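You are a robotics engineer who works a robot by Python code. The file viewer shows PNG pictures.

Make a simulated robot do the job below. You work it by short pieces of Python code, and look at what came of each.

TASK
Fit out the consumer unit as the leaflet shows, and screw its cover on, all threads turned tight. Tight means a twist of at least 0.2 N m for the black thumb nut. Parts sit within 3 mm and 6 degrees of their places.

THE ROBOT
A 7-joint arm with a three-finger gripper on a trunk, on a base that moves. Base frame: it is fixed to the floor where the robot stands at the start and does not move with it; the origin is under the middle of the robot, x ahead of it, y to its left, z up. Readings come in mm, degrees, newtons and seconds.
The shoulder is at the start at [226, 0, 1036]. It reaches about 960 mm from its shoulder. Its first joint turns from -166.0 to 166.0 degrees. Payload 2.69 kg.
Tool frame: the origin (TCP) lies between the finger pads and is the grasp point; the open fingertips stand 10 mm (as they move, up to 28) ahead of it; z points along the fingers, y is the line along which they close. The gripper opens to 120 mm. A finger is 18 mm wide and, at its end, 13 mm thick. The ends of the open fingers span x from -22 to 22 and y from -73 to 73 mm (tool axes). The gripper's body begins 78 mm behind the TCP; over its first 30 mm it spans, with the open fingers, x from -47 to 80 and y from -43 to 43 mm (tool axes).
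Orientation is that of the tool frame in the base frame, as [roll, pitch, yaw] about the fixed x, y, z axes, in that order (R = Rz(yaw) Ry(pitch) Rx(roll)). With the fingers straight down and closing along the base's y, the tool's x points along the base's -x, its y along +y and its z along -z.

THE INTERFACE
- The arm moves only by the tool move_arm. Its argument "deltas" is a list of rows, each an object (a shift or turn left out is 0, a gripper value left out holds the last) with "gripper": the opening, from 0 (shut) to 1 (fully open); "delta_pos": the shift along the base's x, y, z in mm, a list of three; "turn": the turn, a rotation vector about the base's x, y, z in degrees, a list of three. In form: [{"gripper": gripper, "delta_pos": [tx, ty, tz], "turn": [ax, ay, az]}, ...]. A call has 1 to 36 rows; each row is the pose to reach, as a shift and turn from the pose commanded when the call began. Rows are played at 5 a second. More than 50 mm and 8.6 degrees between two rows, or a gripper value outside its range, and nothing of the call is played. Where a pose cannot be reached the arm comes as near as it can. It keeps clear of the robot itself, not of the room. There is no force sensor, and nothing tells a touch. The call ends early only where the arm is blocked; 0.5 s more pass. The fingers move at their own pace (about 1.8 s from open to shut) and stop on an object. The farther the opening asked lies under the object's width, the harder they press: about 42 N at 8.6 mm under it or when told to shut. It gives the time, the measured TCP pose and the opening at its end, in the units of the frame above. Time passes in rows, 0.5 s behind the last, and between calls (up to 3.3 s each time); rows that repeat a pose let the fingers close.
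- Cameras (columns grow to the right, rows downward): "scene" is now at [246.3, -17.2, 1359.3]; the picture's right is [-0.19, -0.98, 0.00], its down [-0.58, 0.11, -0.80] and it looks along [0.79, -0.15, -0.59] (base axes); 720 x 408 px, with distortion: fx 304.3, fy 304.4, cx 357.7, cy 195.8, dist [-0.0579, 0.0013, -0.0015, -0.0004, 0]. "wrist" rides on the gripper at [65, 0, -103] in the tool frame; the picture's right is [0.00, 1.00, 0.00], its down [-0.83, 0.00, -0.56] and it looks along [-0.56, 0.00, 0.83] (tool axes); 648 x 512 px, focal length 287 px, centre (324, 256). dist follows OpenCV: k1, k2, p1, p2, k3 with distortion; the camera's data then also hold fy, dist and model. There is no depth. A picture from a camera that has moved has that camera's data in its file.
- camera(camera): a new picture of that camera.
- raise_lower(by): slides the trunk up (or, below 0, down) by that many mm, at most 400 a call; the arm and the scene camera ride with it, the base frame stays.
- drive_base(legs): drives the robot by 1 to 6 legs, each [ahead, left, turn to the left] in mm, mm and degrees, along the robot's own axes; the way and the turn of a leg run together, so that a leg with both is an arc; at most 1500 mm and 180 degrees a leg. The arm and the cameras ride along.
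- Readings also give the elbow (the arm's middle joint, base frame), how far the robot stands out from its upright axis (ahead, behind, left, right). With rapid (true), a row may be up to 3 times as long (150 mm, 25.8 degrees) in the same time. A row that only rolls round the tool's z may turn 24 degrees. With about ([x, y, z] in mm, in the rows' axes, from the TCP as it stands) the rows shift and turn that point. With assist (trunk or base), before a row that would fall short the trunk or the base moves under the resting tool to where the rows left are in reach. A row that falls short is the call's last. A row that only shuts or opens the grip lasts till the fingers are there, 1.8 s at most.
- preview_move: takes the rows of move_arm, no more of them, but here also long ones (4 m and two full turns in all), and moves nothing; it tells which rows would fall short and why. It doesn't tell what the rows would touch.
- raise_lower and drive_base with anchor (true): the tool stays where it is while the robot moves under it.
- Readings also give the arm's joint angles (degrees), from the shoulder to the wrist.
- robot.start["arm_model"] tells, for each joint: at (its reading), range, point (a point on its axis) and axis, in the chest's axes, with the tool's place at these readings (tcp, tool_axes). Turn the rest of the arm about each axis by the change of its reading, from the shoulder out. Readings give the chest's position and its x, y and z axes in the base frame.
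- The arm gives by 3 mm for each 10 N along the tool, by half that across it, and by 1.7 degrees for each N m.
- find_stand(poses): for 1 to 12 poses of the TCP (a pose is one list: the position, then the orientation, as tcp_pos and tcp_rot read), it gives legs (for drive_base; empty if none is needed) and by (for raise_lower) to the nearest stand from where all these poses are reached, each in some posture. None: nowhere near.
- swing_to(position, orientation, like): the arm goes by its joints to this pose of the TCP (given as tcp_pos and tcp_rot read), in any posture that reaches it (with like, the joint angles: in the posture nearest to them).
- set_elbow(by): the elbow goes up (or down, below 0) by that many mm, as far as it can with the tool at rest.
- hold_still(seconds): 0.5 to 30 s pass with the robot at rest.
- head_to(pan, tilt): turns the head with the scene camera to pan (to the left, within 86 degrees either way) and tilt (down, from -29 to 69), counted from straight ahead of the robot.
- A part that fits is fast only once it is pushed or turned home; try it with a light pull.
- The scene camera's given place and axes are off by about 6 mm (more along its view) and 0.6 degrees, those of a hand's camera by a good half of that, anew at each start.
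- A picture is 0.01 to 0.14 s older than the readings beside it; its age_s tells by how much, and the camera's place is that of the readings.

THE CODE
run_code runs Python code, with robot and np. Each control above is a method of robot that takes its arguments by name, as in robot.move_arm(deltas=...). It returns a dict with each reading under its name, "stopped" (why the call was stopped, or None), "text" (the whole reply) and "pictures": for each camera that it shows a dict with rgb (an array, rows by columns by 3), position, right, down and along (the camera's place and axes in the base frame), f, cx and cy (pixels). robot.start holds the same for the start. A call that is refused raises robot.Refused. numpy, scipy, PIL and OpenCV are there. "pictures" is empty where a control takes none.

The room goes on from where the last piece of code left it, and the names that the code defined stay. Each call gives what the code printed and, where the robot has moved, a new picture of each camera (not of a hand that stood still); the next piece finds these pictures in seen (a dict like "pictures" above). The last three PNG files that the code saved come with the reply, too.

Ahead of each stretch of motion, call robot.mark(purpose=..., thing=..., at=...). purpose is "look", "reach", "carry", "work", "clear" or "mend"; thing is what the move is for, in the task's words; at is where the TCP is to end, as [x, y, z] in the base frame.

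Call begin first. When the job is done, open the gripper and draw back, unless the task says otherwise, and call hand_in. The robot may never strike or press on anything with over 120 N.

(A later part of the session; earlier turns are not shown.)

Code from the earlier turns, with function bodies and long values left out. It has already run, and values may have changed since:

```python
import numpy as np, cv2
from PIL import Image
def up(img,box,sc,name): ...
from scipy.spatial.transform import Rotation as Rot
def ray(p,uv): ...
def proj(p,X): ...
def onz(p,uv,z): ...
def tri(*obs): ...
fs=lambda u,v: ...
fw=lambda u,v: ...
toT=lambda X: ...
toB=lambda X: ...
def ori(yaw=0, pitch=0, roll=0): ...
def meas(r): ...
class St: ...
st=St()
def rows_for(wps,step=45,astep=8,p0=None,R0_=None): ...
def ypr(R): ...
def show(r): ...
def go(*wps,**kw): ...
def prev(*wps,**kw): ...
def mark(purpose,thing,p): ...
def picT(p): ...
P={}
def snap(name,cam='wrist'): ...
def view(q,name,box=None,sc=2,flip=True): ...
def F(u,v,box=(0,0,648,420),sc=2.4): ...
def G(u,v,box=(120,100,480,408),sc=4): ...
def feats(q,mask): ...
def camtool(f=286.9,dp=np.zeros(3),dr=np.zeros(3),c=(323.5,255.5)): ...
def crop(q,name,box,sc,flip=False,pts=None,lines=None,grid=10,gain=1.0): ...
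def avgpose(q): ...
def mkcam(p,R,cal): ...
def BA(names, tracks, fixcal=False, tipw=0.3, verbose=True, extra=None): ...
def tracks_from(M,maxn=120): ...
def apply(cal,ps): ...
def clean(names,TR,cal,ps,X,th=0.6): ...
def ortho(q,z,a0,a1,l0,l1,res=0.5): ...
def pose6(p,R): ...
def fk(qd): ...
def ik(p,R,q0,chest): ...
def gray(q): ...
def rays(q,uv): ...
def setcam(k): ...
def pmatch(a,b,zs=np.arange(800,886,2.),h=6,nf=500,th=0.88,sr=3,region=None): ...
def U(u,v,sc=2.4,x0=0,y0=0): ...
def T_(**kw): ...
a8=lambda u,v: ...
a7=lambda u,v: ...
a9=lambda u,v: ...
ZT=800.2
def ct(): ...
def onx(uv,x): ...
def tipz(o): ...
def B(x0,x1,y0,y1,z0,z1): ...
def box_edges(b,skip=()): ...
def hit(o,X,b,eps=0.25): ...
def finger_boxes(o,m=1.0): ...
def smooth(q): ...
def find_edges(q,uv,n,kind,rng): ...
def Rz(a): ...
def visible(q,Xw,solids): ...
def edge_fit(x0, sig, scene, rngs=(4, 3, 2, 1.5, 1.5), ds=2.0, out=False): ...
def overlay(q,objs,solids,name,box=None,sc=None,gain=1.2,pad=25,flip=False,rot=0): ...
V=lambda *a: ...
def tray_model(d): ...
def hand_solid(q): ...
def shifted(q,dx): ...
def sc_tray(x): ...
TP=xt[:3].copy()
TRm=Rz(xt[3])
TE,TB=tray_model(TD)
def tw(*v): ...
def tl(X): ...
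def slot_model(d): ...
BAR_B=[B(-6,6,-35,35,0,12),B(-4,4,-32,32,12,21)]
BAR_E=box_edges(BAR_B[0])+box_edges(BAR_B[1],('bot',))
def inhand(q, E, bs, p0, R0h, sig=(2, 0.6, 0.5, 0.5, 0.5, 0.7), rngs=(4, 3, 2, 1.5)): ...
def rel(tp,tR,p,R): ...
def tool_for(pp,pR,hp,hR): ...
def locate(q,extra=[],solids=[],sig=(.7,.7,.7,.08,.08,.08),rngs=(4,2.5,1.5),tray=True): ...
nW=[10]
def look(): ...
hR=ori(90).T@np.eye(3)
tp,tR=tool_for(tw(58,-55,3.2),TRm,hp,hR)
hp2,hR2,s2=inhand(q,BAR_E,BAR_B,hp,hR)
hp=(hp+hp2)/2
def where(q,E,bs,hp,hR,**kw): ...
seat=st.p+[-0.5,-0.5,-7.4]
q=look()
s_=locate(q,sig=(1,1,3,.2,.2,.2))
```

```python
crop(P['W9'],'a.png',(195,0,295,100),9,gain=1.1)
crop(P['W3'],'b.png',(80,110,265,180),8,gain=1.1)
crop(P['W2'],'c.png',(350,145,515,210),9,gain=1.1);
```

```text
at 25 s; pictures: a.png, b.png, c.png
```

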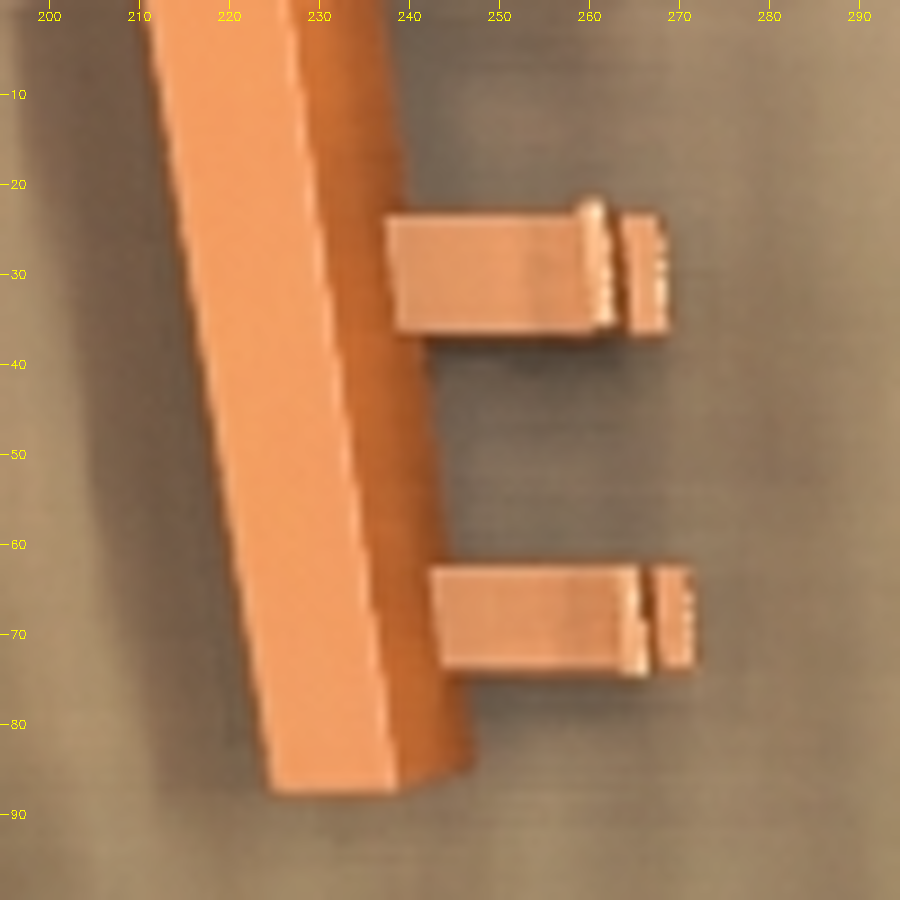

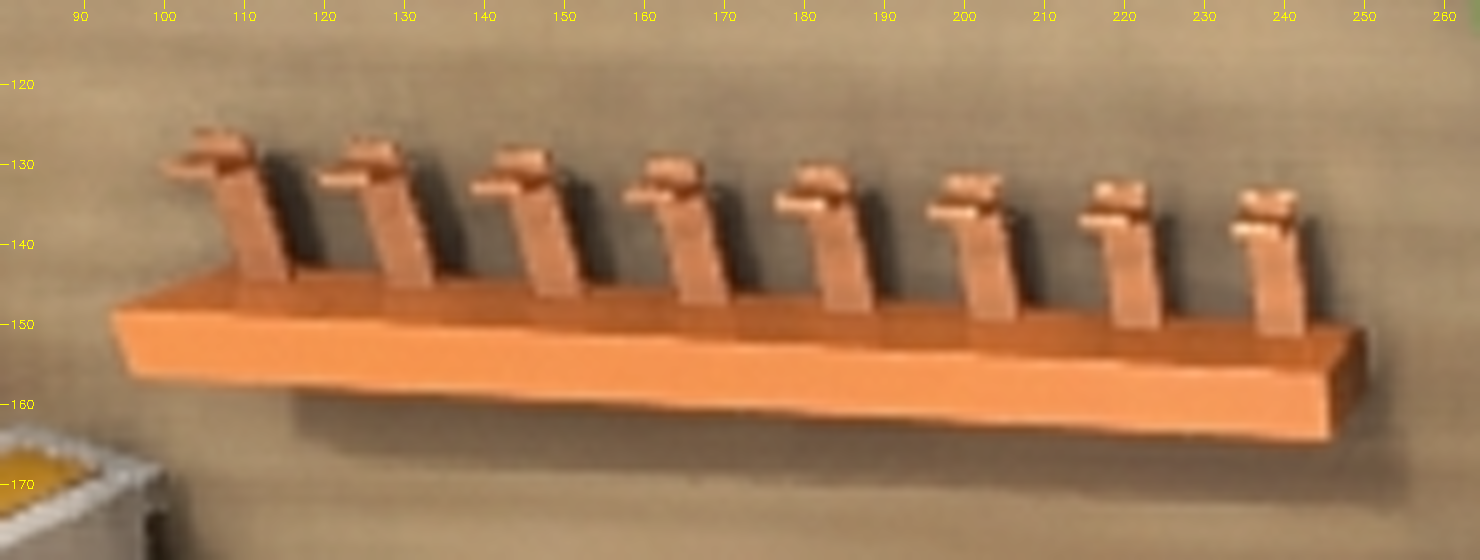

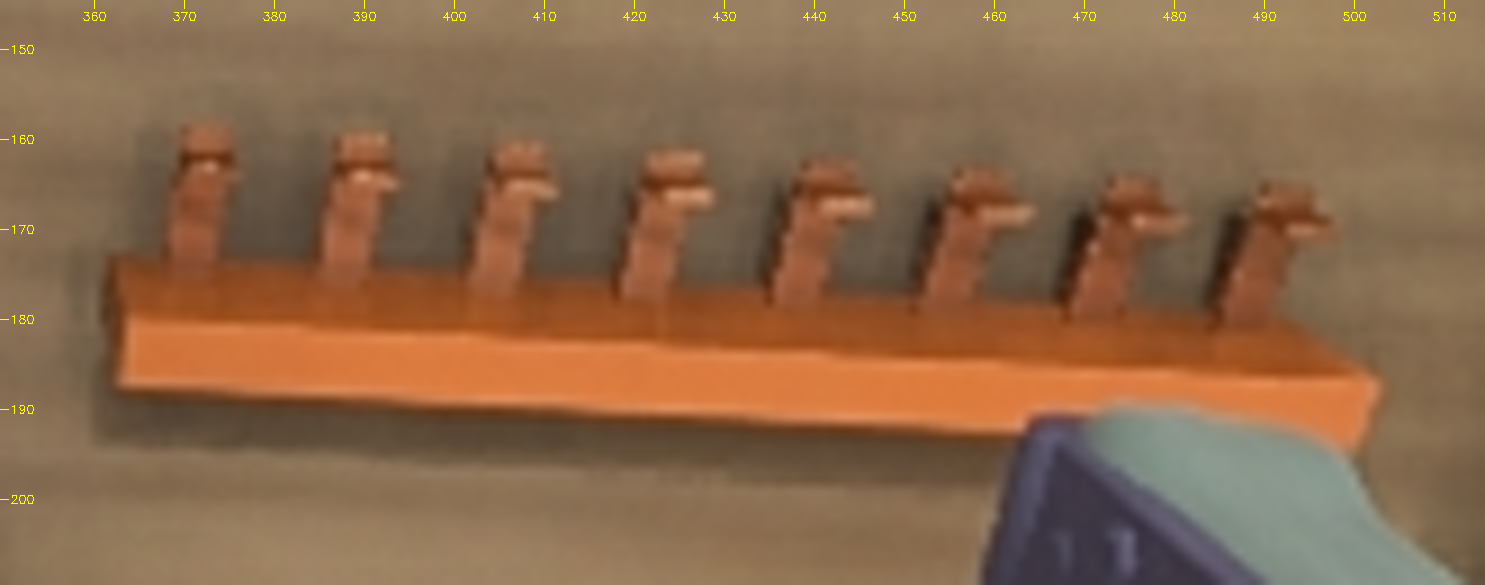

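```python
b9=lambda u,v:U(u,v,9,195,0);b3=lambda u,v:U(u,v,8,80,110);b2=lambda u,v:U(u,v,9,350,145)
print(T_(W9=b9(398,792),W3=b3(1328,371),W2=b2(1380,379)),T_(W9=b9(273,793),W3=b3(1329,440)),T_(W9=b9(478,768),W3=b3(1366,329)))
print(T_(W3=b3(110,311),W2=b2(126,318)),T_(W3=b3(133,376),W2=b2(118,386)))
print('tooth root',T_(W9=b9(430,566),W3=b3(1257,334)),'tip',T_(W9=b9(690,566),W3=b3(1240,190)),'fork',T_(W9=b9(632,620),W3=b3(1257,229)))
NV=['W6','W7','W8','W9','W11','W12']
def sc(x): return [(P[k],[(TP,TRm,slot_model(x))],[(TP,TRm,TB),hand_solid(P[k])]) for k in NV]
xs=edge_fit([-48,1,4.6,72.3,2.6,7],[1,1,.5,1,.5,1.5],sc,rngs=(2,1.5,1.5));print(np.round(xs,2).tolist(),edge_fit.info)
overlay(*sc(xs)[1],'a.png');overlay(*sc(xs)[5],'b.png');
```

```text
([966.7, 126.51, 821.99], [0.27, 0.06, 0.24]) ([974.38, 126.02, 823.9], [0.05, 0.05]) ([966.96, 126.31, 799.76], [0.24, 0.24])
([960.44, -17.69, 822.57], [0.21, 0.21]) ([968.09, -17.98, 822.96], [0.05, 0.05])
tooth root ([965.91, 114.47, 807.78], [0.04, 0.04]) tip ([948.86, 115.19, 807.97], [0.05, 0.05]) fork ([952.3, 117.95, 812.88], [0.07, 0.07])
[-48.08, 1.75, 5.14, 72.61, 2.27, 7.77] (619, 0.18)
at 25 s; pictures: a.png, b.png
```

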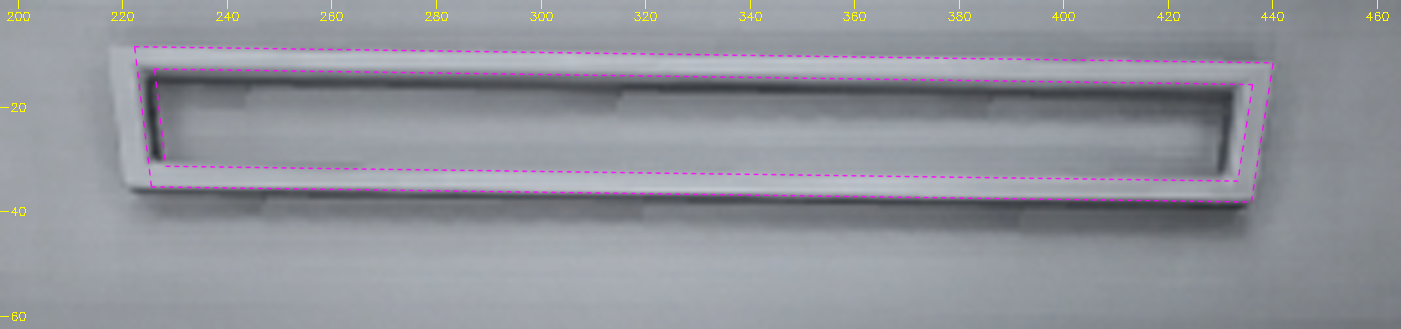

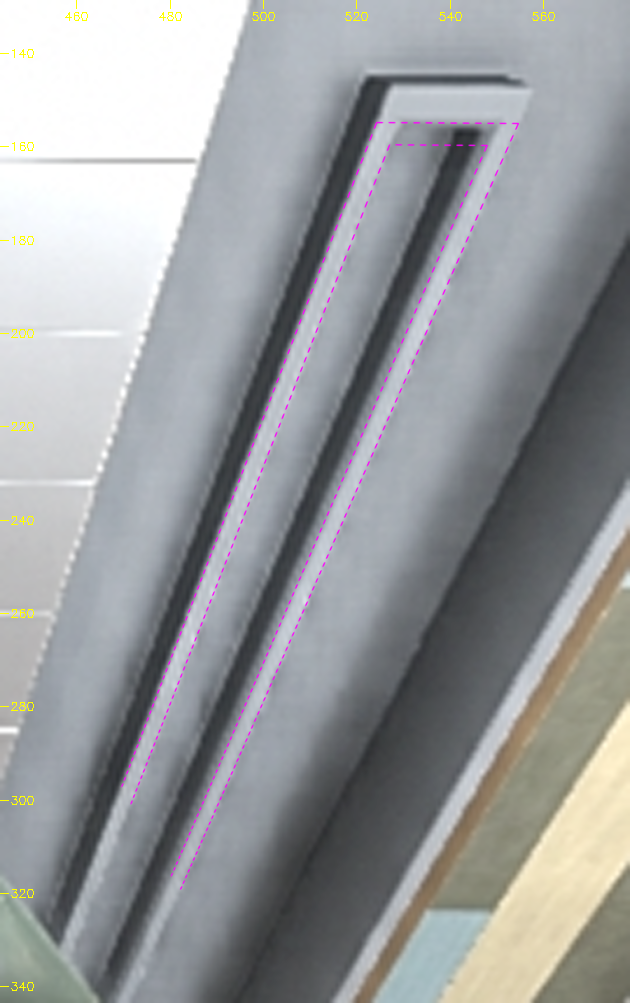

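```python
def slot_model(d):
    cx,cy,hx,hy,w,z,wy=d
    return box_edges(B(cx-hx,cx+hx,cy-hy,cy+hy,0,z),('bot','vert'))+box_edges(B(cx-hx-w,cx+hx+w,cy-hy-wy,cy+hy+wy,0,z),('bot','vert'))
xs=edge_fit([-48.08,0,5.14,73.6,2.27,7.7,4],[1,1,.5,1,.5,1.5,1],sc,rngs=(2,1.5,1.5));print(np.round(xs,2).tolist(),edge_fit.info)
TE=TE+slot_model(xs)
BUS_B=[B(-4,4,-72,72,0,22.5)]+[B(4,21.5,c-3,c+3,6,7.6) for c in np.arange(-63,64,18)]
BUS_E=box_edges(BUS_B[0])
for b in BUS_B[1:]:
    for y in (b[0][1],b[1][1]): BUS_E.append((V(5,y,7.6),V(16,y,7.6),'s'))
def fit_part(names,E,bs,x0,sig=(3,3,.3,3),rngs=(4,3,2,1.5),solids=[]):
    def sc(x): return [(P[k],[(x[:3],Rz(x[3]),E)],[(x[:3],Rz(x[3]),bs),hand_solid(P[k])]+solids) for k in names]
    x=edge_fit(x0,sig,sc,rngs=rngs);print('fit',np.round(x,2).tolist(),'sd',np.round(edge_fit.sd,2).tolist(),edge_fit.info);return x,sc(x)
xb,s_=fit_part(['W2','W3','W9','W10'],BUS_E,BUS_B,[967.4,54.2,ZT,177.5])
mark('clear','green earth bar',seat+[0,0,70])
go(dict(p=seat+[0,0,0.8],g=11.6,n=2),dict(p=seat+[0,0,20],n=2));st.held=None
g=V(xb[0],xb[1],ZT+14+27.1)
mark('reach','busbar',g)
go(dict(p=seat+[0,0,72],g=20),dict(p=[g[0]-20,g[1]+30,915],R=ori(xb[3]-90)),dict(p=g+[0,0,35]))
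q=look();xb,s_=fit_part(['W15'],BUS_E,BUS_B,xb);overlay(*s_[0],'a.png');print(q['pose'][0]-st.p)
```

```text
[-48.13, -0.06, 5.18, 72.79, 2.24, 7.69, 3.87] (623, 0.18)
fit [967.67, 54.27, 799.55, 177.4] sd [0.06, 0.03, 0.13, 0.05] (442, 0.2)
t 26.9 T [863.  223.4 864.8] ypr [90. -0.  0.] err [ 0.1  0.3 -0.6] open 11.8 J [-95.1, 103.5, 88.2, 117.2, 77.2, 85.5, 68.4] elb [ 516.9  325.  1122.7] stop None
t 29.0 T [968.6  55.8 876.9] ypr [87.4 -0.3 -0.1] err [0.9 1.5 0.6] open 19.9 J [-66.6, 106.7, 90.3, 110.3, 74.2, 83.9, 49.9] elb [ 681.6  272.8 1138.3] stop None
W15 fit [967.86, 51.86, 799.53, 177.2] sd [0.17, 0.22, 0.28, 0.19] (30, 0.22)
[1.  1.1 0.1]
at 29 s; pictures: scene, wrist, a.png
```

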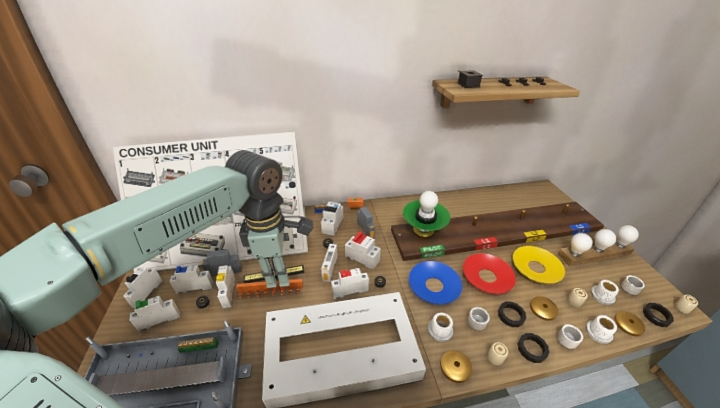

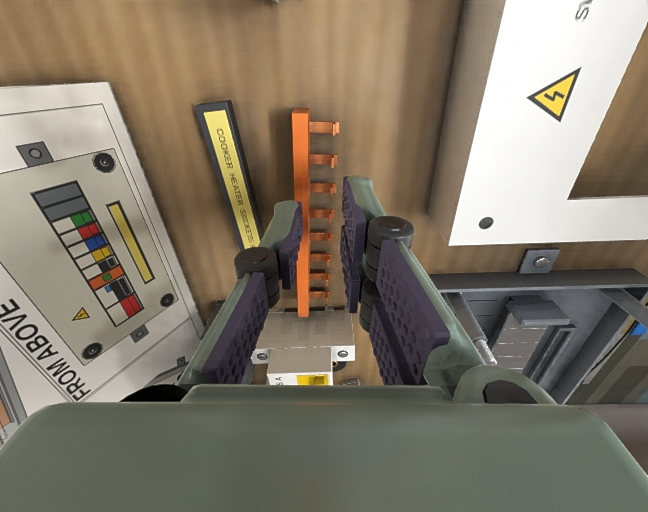

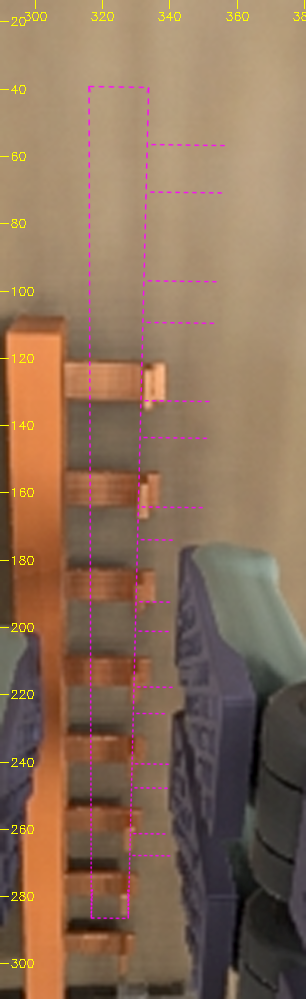

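```python
q=P['W15']
print(proj(q,[[877,65.6,840],[867.5,145.9,874.4]]),q['age_s'])
print(onz(q,(300,112),822.5),onz(q,(304,316),822.5))
snap('S8','scene')
a=crop(P['S7'],None,(190,240,390,340),7,grid=0);b=crop(P['S8'],None,(190,240,390,340),7,grid=0)
Image.fromarray(np.vstack([a,b])).save('a.png')
overlay(q,[(TP,TRm,TE)],[(TP,TRm,TB)],'b.png',box=(0,0,648,400));
```

```text
[[487.2 221.7]
 [493.1 365. ]] 0.021
[977.9   8.9 822.5] [986.8 152.8 822.5]
at 29 s; pictures: a.png, b.png
```

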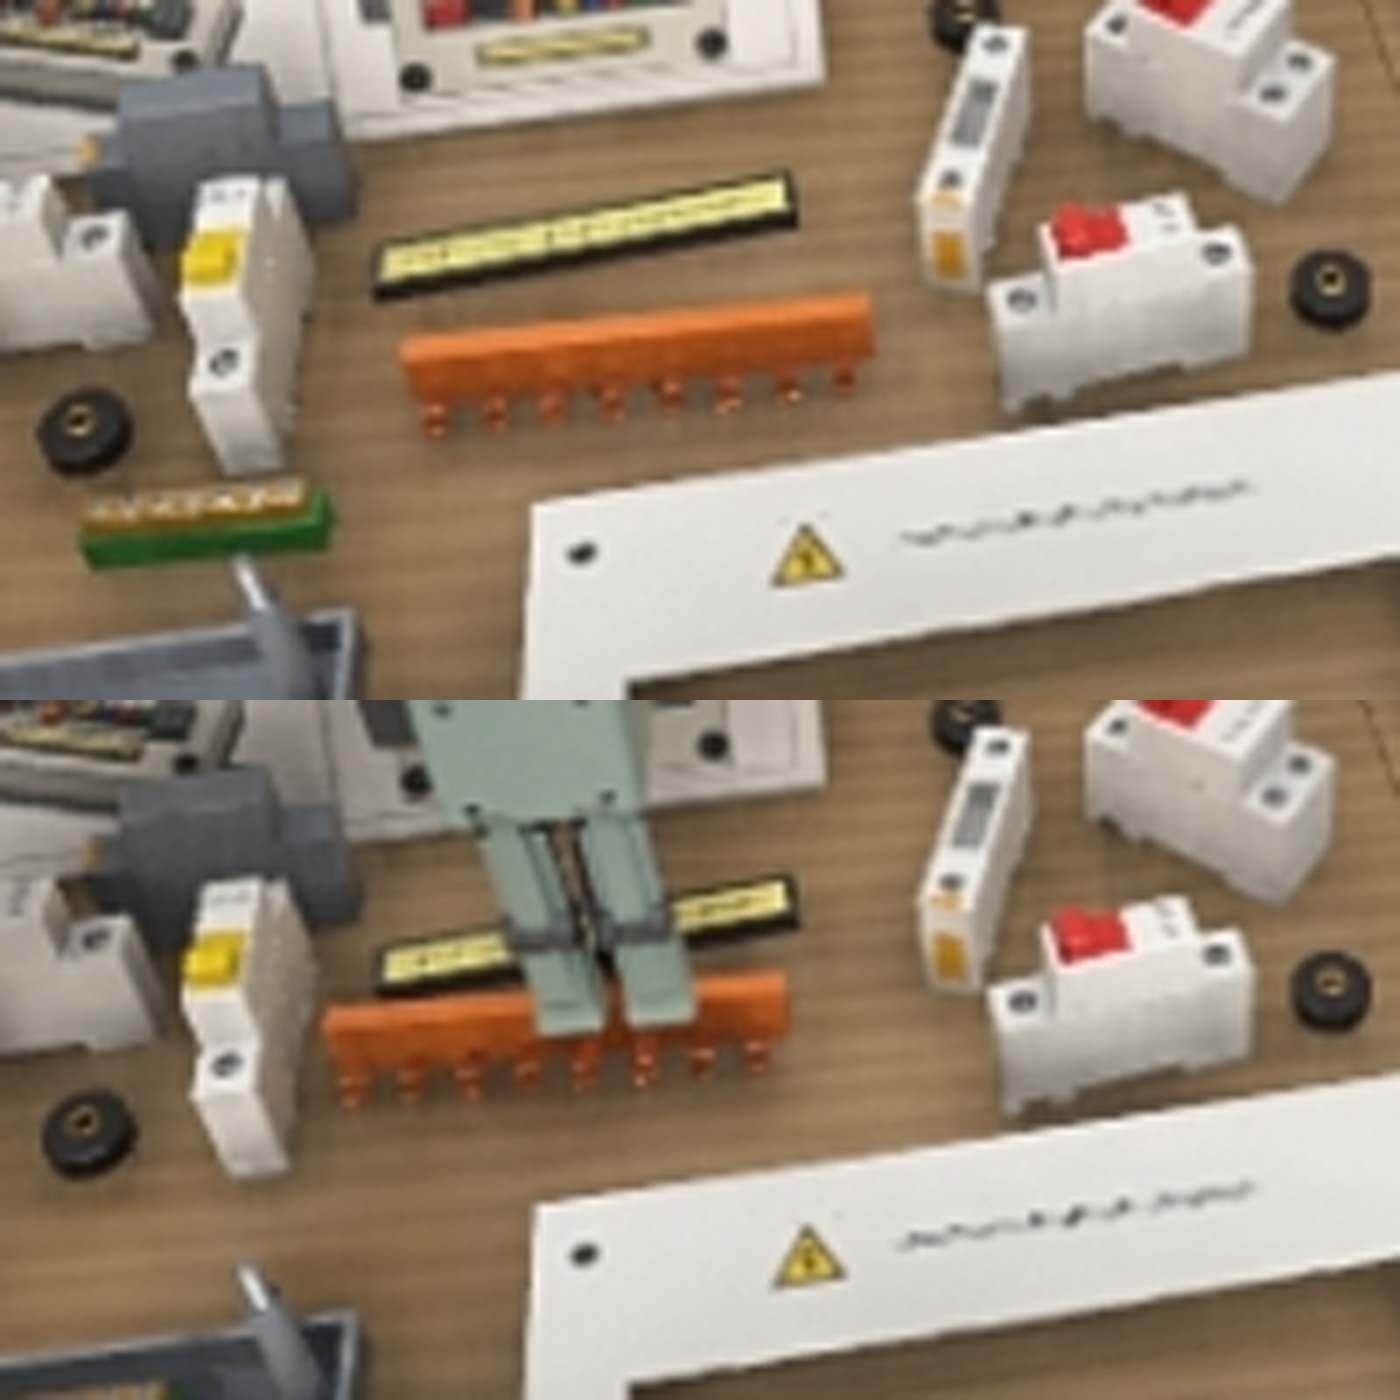

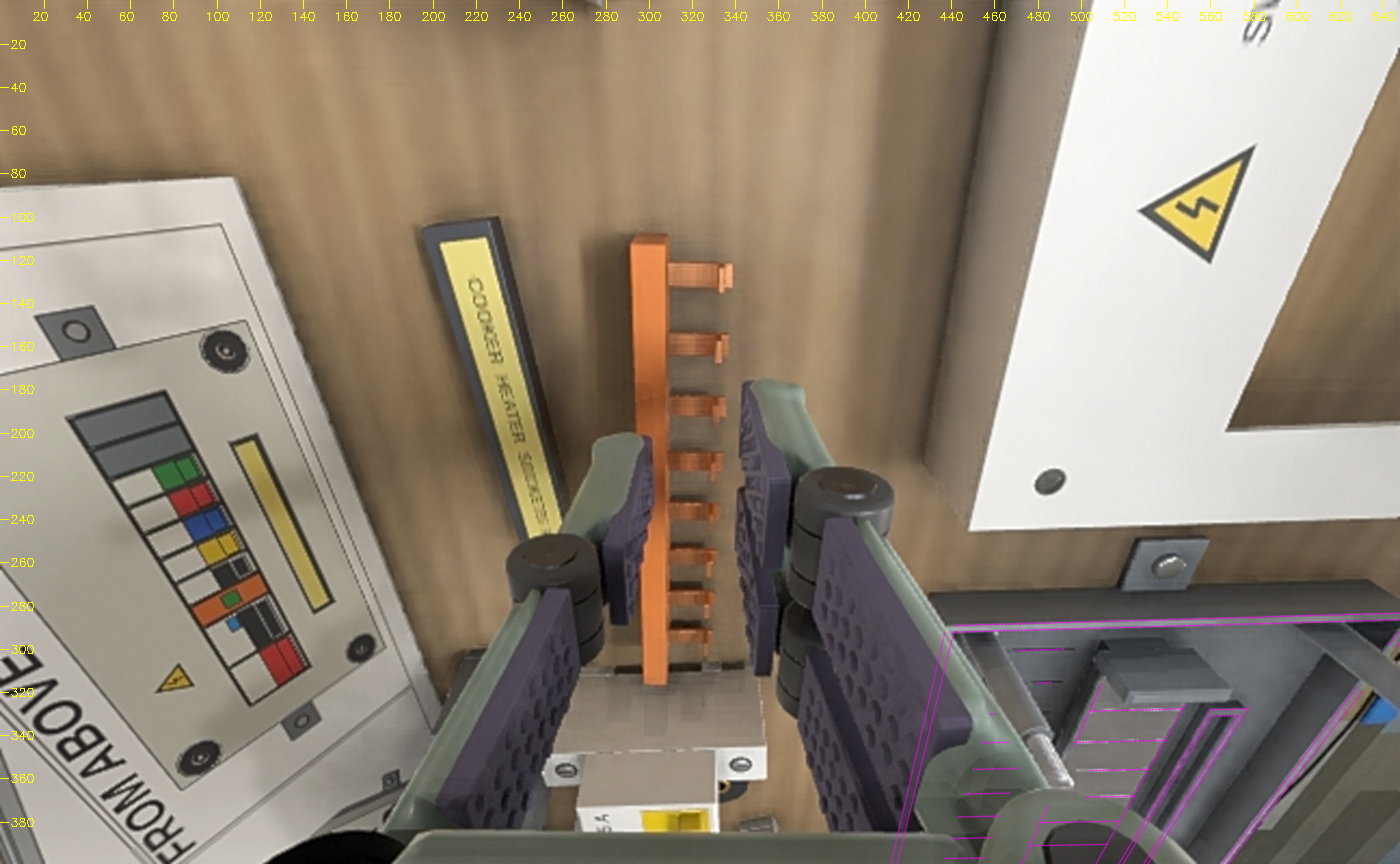

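```python
locate(q)
xb,s_=fit_part(['W15'],BUS_E,BUS_B,[982.3,80.8,ZT-0.3,176.5]);overlay(*s_[0],'a.png')
bias=q['pose'][0]-st.p
g=V(xb[0],xb[1],ZT+14+27.1)-bias
mark('reach','busbar',g)
go(dict(p=g+[0,0,20],R=ori(xb[3]-90),n=2),dict(p=g,step=12))
q=look();x2,s_=fit_part(['W16'],BUS_E,BUS_B,xb);overlay(*s_[0],'b.png')
```

```text
loc-cmd [0.83, 0.84, 0.37] rot [-0.24, -0.03, 0.07] sd [0.43, 0.35, 0.42] (156, 0.19)
fit [982.82, 80.77, 799.39, 176.32] sd [0.07, 0.1, 0.22, 0.07] (150, 0.28)
t 30.3 T [982.5  81.1 840.4] ypr [86.5 -0.2  0.1] err [ 0.5  1.2 -0.5] open 19.9 J [-66.5, 103.5, 94.3, 107.0, 78.0, 82.0, 54.5] elb [ 682.1  277.5 1114.4] stop None
W16 fit [983.19, 81.04, 799.14, 175.91] sd [0.07, 0.12, 0.27, 0.09] (49, 0.05)
at 30 s; pictures: scene, wrist, a.png, b.png
```

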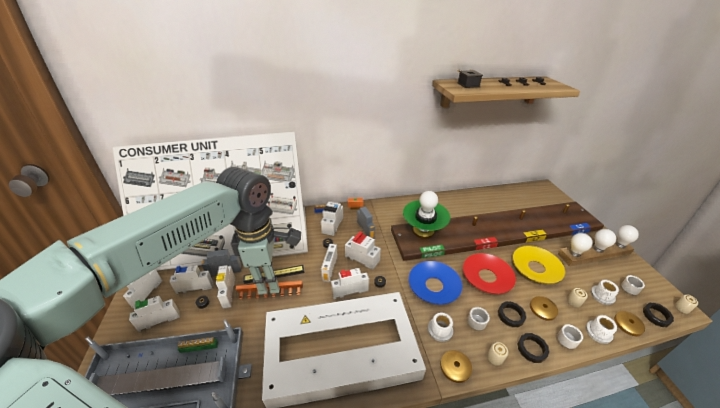

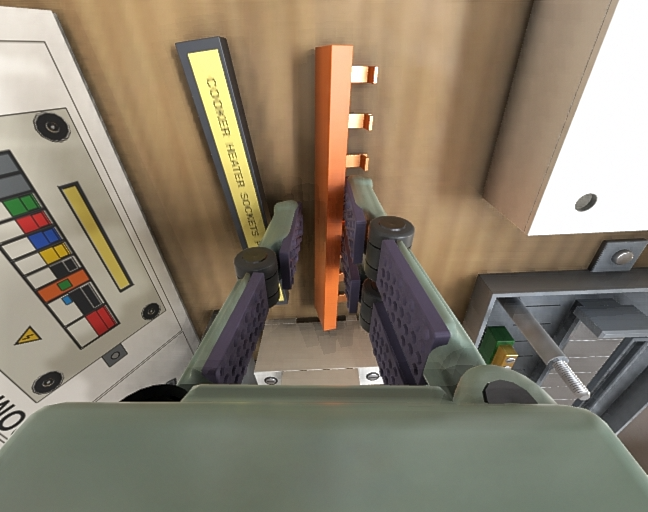

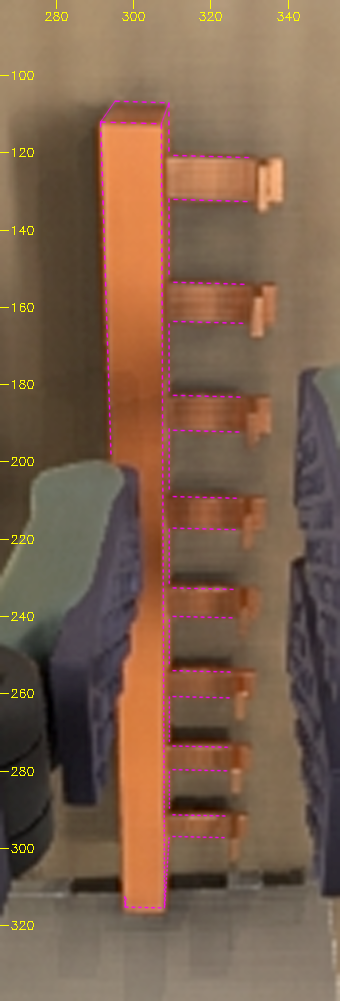

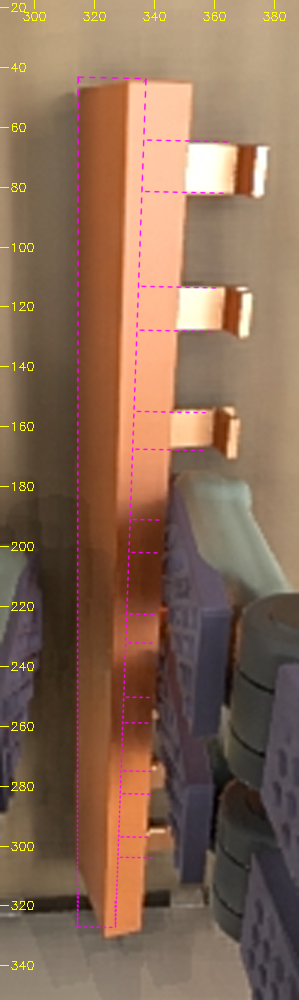

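```python
go(dict(p=st.p+[0,0,1.5],g=12,n=2),dict(g=0))
q=look()
hp,hR=rel(*q['pose'],V(*xb[:3]),Rz(xb[3]))
hp,hR,s_=inhand(q,BUS_E,BUS_B,hp,hR,sig=(2,1,1.5,2,1,1));print(hp,Rot.from_matrix(ori(-90).T@np.eye(3)@hR.T).as_rotvec(degrees=True));overlay(*s_,'a.png');
```

```text
t 31.9 T [984.3  80.4 841. ] ypr [86.3 -0.1  0.2] err [ 2.3  0.5 -1.4] open 7.9 J [-66.5, 103.6, 94.2, 107.0, 78.0, 82.1, 54.6] elb [ 684.   277.1 1119.1] stop None
W17 inhand d [-0.87, -0.9, 0.62, -1.56, -1.16, -0.17] sd [0.1, 0.11, 0.32, 0.29, 0.31, 0.07] (107, 0.18)
[-1.2  0.6 41.9] [1.4 1.2 0.2]
at 32 s; pictures: scene, wrist, a.png
```

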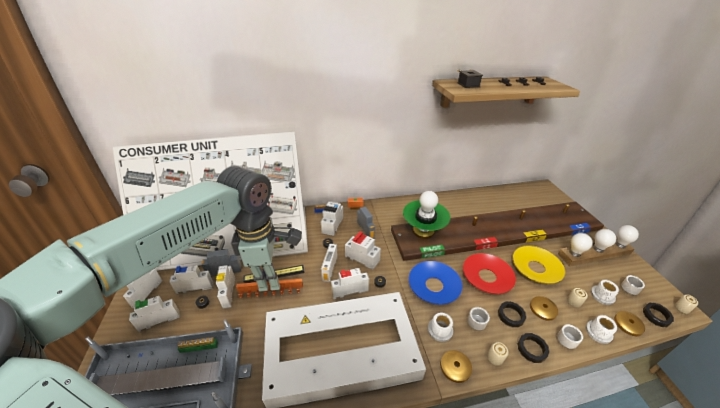

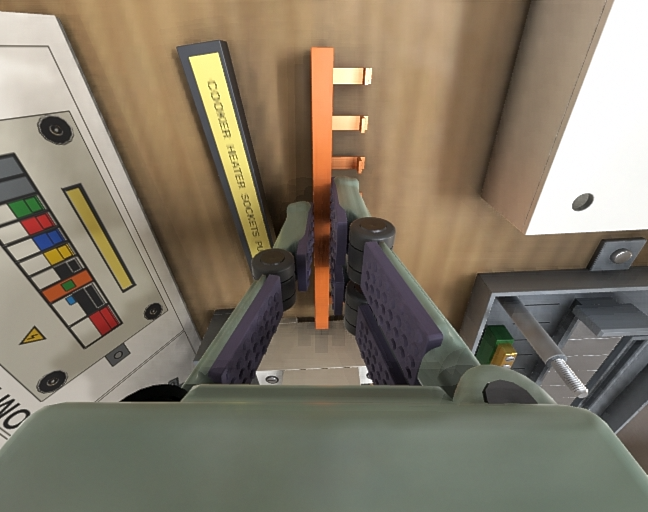

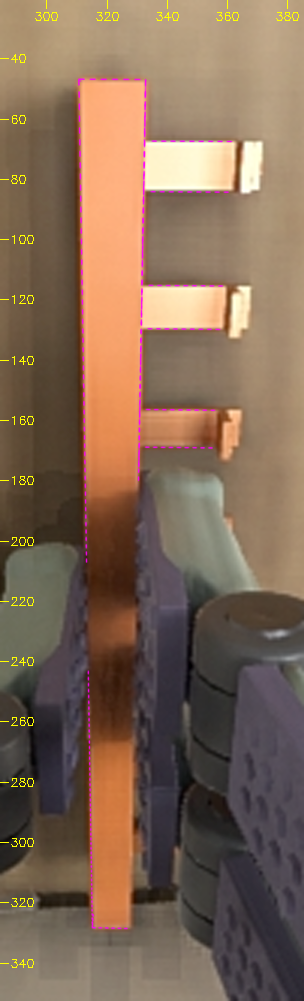

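```python
hR=ori(90).T@Rz(180);hp=V(-0.9,0,41.6)
st.held=(hp,hR,BUS_B)
tp,tR=tool_for(tw(-48.1,0,3.2),TRm,hp,hR)
mark('carry','busbar',tp)
y0=ypr(st.R)[0]
w=[dict(p=st.p+[0,0,45],n=2),dict(p=st.p+[-8,0,90],R=ori(y0+6)),dict(p=[870,180,945],R=ori(y0+92),astep=8.5),dict(p=tp+[0,0,88],R=ori(262),astep=8.5),dict(p=tp+[0,0,45],R=tR),dict(p=tp+[0,0,10],step=20)]
prev(*w)
go(*w)
q=look();s_=locate(q);pt,rv,h2,R2,s2=where(q,BUS_E,BUS_B,hp,hR,sig=(1,.5,1,.3,1,.5));overlay(*s_,'a.png');overlay(*s2,'b.png');
```

```text
29 would fall short: row 27, 28, 29 (row 27: joint 6, 7 at its end (1 is at the shoulder); short by 5.0 mm and 82.0 degrees; another posture of the arm reaches the last pose; with assist the robot looks for a place from which the rows are in reach)
t 38.1 T [758.  267.6 854.6] ypr [-90.1   0.1  -0.1] err [ 0.7 -0.  -0.4] open 7.9 J [-114.4, 106.6, 88.9, 126.0, 75.7, 81.3, -100.3] elb [ 399.1  299.6 1138.7] stop None
W18 loc-cmd [1.49, 0.31, 0.61] rot [-0.14, 0.19, -0.12] sd [0.07, 0.08, 0.11] (212, 0.15)
inhand d [-0.02, -0.03, -0.15, -0.02, -1.02, 0.03] sd [0.11, 0.12, 0.38, 0.29, 0.36, 0.06] (94, 0.27)
part in tray [-46.78, 0.19, 13.96] rot [-1.16, 0.17, -0.15] hp [-0.92, -0.03, 41.45]
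at 38 s; pictures: scene, wrist, a.png, b.png
```

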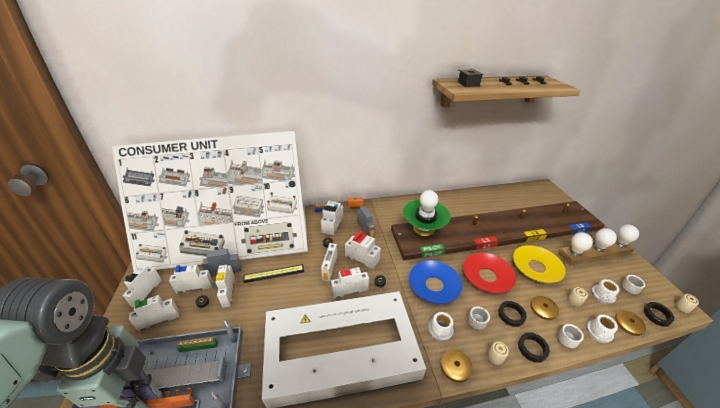

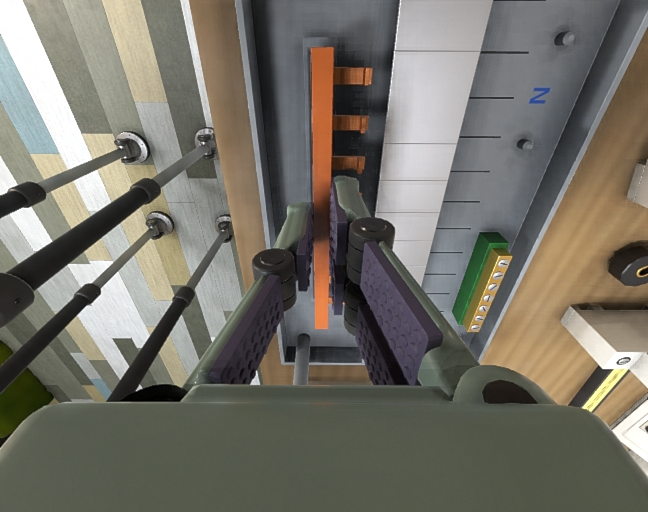

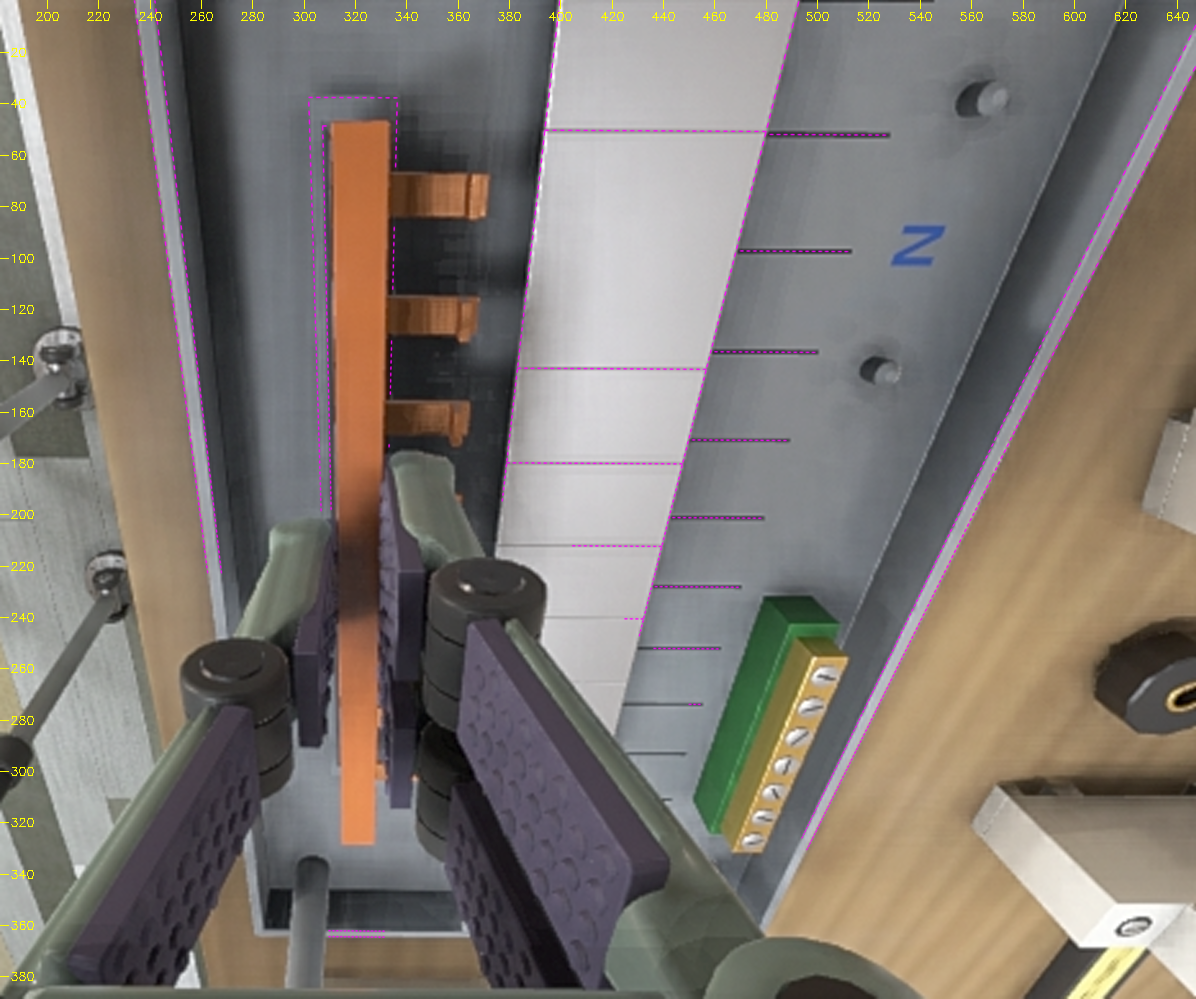

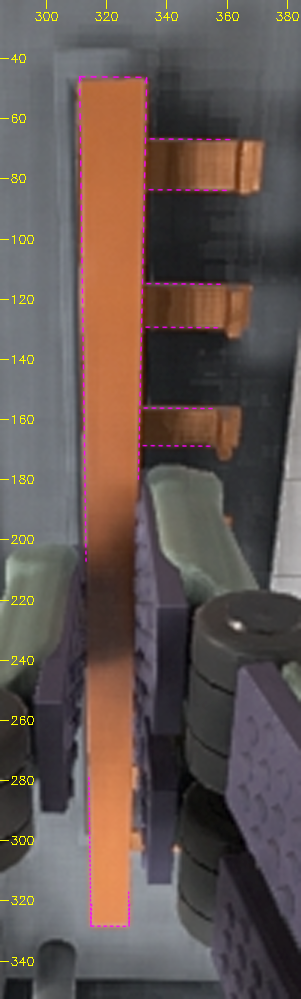

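```python
def rows_for(wps,step=45,astep=8,p0=None,R0_=None):
    p0=st.p if p0 is None else p0;Ra=st.R if R0_ is None else R0_
    rows=[];poses=[];pc,Rc,gc=p0.copy(),Ra.copy(),st.g;last=np.zeros(3)
    for w in wps:
        p=np.array(w.get('p',pc),float);R=w.get('R',Rc);g=w.get('g',gc*120)/120
        rv=Rot.from_matrix(R@Rc.T).as_rotvec()
        if 'via' in w: rv=np.radians(np.array(w['via'],float))
        n=max(1,int(np.ceil(np.linalg.norm(p-pc)/w.get('step',step)-1e-6)),int(np.ceil(np.degrees(np.linalg.norm(rv))/w.get('astep',astep)-1e-6)),w.get('n',1))
        for i in range(1,n+1):
            t=i/n;pp=pc+(p-pc)*t;RR=Rot.from_rotvec(rv*t).as_matrix()@Rc
            v=Rot.from_matrix(RR@Ra.T).as_rotvec(degrees=True);nv=np.linalg.norm(v)
            if nv>1e-6:
                v2=v*(1-360/nv)
                if np.linalg.norm(v2-last)<np.linalg.norm(v-last): v=v2
            last=v
            rows.append(dict(gripper=float(np.clip(g,0,1)),delta_pos=toB(pp-p0).tolist(),turn=toB(v).tolist()))
            poses.append((pp,RR,g))
        pc,Rc,gc=p,RR,g
    return rows,poses
def gop(*w,**kw):
    rows,_=rows_for(w);t=robot.preview_move(deltas=rows)['text']
    if 'every row is in reach' not in t: raise RuntimeError(t)
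    return go(*w,**kw)
def rotv(*v): return Rot.from_rotvec(np.array(v,float),degrees=True).as_matrix()
Rn=rotv(0.8,0,0.15)@st.R
seat=st.p+(st.R@h2-Rn@h2)+TRm@(V(-48.1,0,3.5)-pt)
mark('work','busbar',seat)
go(dict(p=seat+[0,0,7],R=Rn),dict(p=seat+[0,0,-7],step=3.5))
q=look();s_=locate(q,sig=(1,1,3,.2,.2,.2));where(q,BUS_E,BUS_B,hp,hR,sig=(1,.5,1,.3,1,.5));
```

```text
t 39.3 T [756.3 267.8 845.6] ypr [-89.8  -0.5   0.7] err [0.3 0.9 8. ] open 7.9 J [-114.7, 106.0, 90.3, 127.0, 77.9, 79.8, -101.5] elb [ 401.4  300.5 1134.6] stop None
W19 loc-cmd [1.44, 0.54, 7.69] rot [-0.32, -0.5, 0.07] sd [0.09, 0.08, 0.13] (187, 0.11)
inhand d [-0.21, -0.07, -0.15, -0.06, -1.12, 0.06] sd [0.09, 0.12, 0.3, 0.29, 0.3, 0.06] (95, 0.22)
part in tray [-47.69, -0.1, 3.59] rot [-0.65, -0.56, 0.16] hp [-1.11, -0.07, 41.45]
at 39 s; pictures: scene, wrist
```

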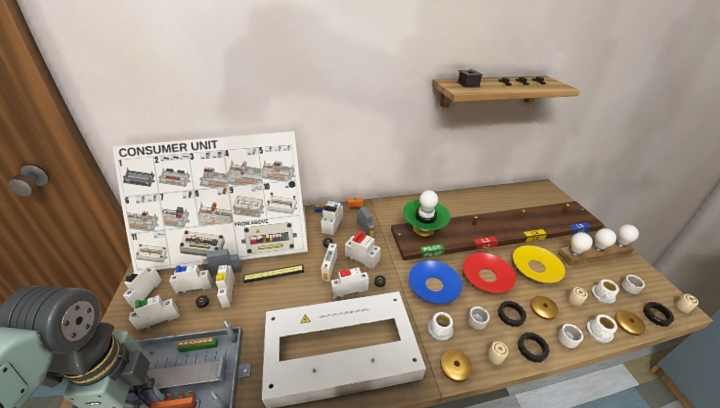

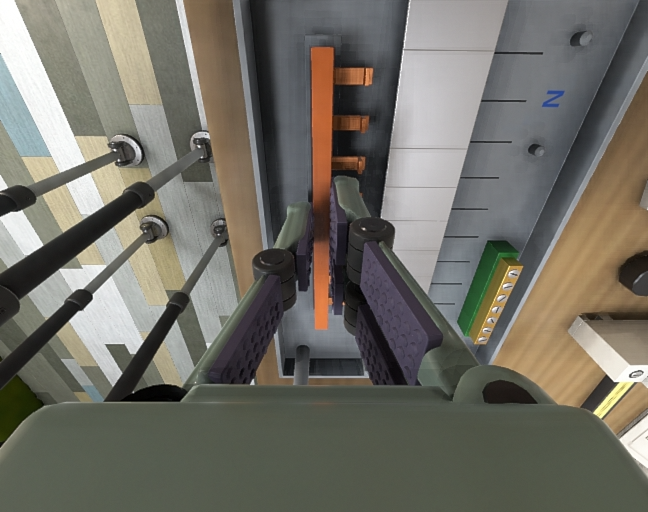

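```python
go(dict(p=seat+[0,0,2.8],step=6))
q=look();s_=locate(q,sig=(1,1,3,.2,.2,.2));where(q,BUS_E,BUS_B,hp,hR,sig=(1,.5,1,.3,1,.5));
```

```text
t 39.9 T [756.4 267.7 845.6] ypr [-89.7  -0.5   0.4] err [ 0.4  0.8 -1.8] open 7.9 J [-114.8, 106.2, 90.1, 127.2, 77.6, 79.9, -101.5] elb [ 398.4  300.2 1135.3] stop None
W20 loc-cmd [1.53, 0.51, -2.1] rot [-0.3, -0.35, 0.1] sd [0.08, 0.08, 0.13] (187, 0.11)
inhand d [-0.23, -0.06, -0.17, -0.05, -1.18, 0.05] sd [0.1, 0.12, 0.3, 0.29, 0.31, 0.06] (95, 0.21)
part in tray [-47.69, -0.13, 3.61] rot [-0.68, -0.4, 0.19] hp [-1.13, -0.06, 41.43]
at 40 s; pictures: scene, wrist
```

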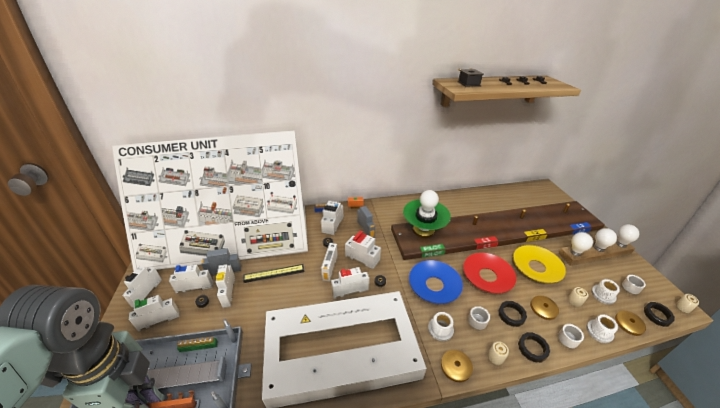

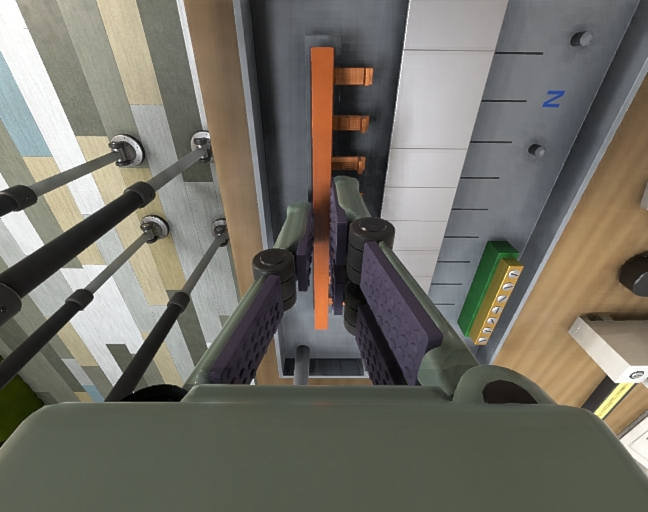

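```python
def mod_model(w,d=None,nose=True):
    hl,hs,hn,zn=d if d is not None else MD
    h=w/2
    bs=[B(-hl,hl,-h,h,0,hs)]+([B(-hn,hn,-h,h,hs-1,zn)] if nose else [])
    E=[]
    for y in (-h,h):
        pr=[(-hl,0),(-hl,hs),(-hn,hs),(-hn,zn),(hn,zn),(hn,hs),(hl,hs),(hl,0)] if nose else [(-hl,0),(-hl,hs),(hl,hs),(hl,0)]
        for a,b in zip(pr[:-1],pr[1:]): E.append((V(a[0],y,a[1]),V(b[0],y,b[1]),'s'))
    for a in pr[1:-1]: E.append((V(a[0],-h,a[1]),V(a[0],h,a[1]),'s'))
    return E,bs
MD=[40.5,37.5,22.5,61.5]
def sc(x):
    E,bs=mod_model(x[8],x[4:8]);return [(P[k],[(x[:3],Rz(x[3]),E)],[(x[:3],Rz(x[3]),bs),hand_solid(P[k])]) for k in ['W3','W6','W8','W9','W10','W11','W12']]
x=edge_fit([989.3,173.8,ZT,-1]+MD+[17.7],[2,2,0,2,1,2,1,2,.5],sc);print(np.round(x,2).tolist(),edge_fit.info)
ims=[overlay(*sc(x)[i],None,sc=5) for i in (0,1,4)]
def tile(ims,name):
    H=max(i.shape[0] for i in ims);Image.fromarray(np.hstack([np.pad(i,((0,H-i.shape[0]),(0,6),(0,0))) for i in ims])).save(name)
tile(ims,'a.png')
crop(P['W7'],'b.png',(260,220,460,375),7.5,flip=True,grid=0,gain=1.1);
```

```text
[988.67, 173.23, 800.2, 1.18, 39.97, 42.83, 22.41, 64.05, 17.55] (1078, 0.19)
at 40 s; pictures: b.png
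```

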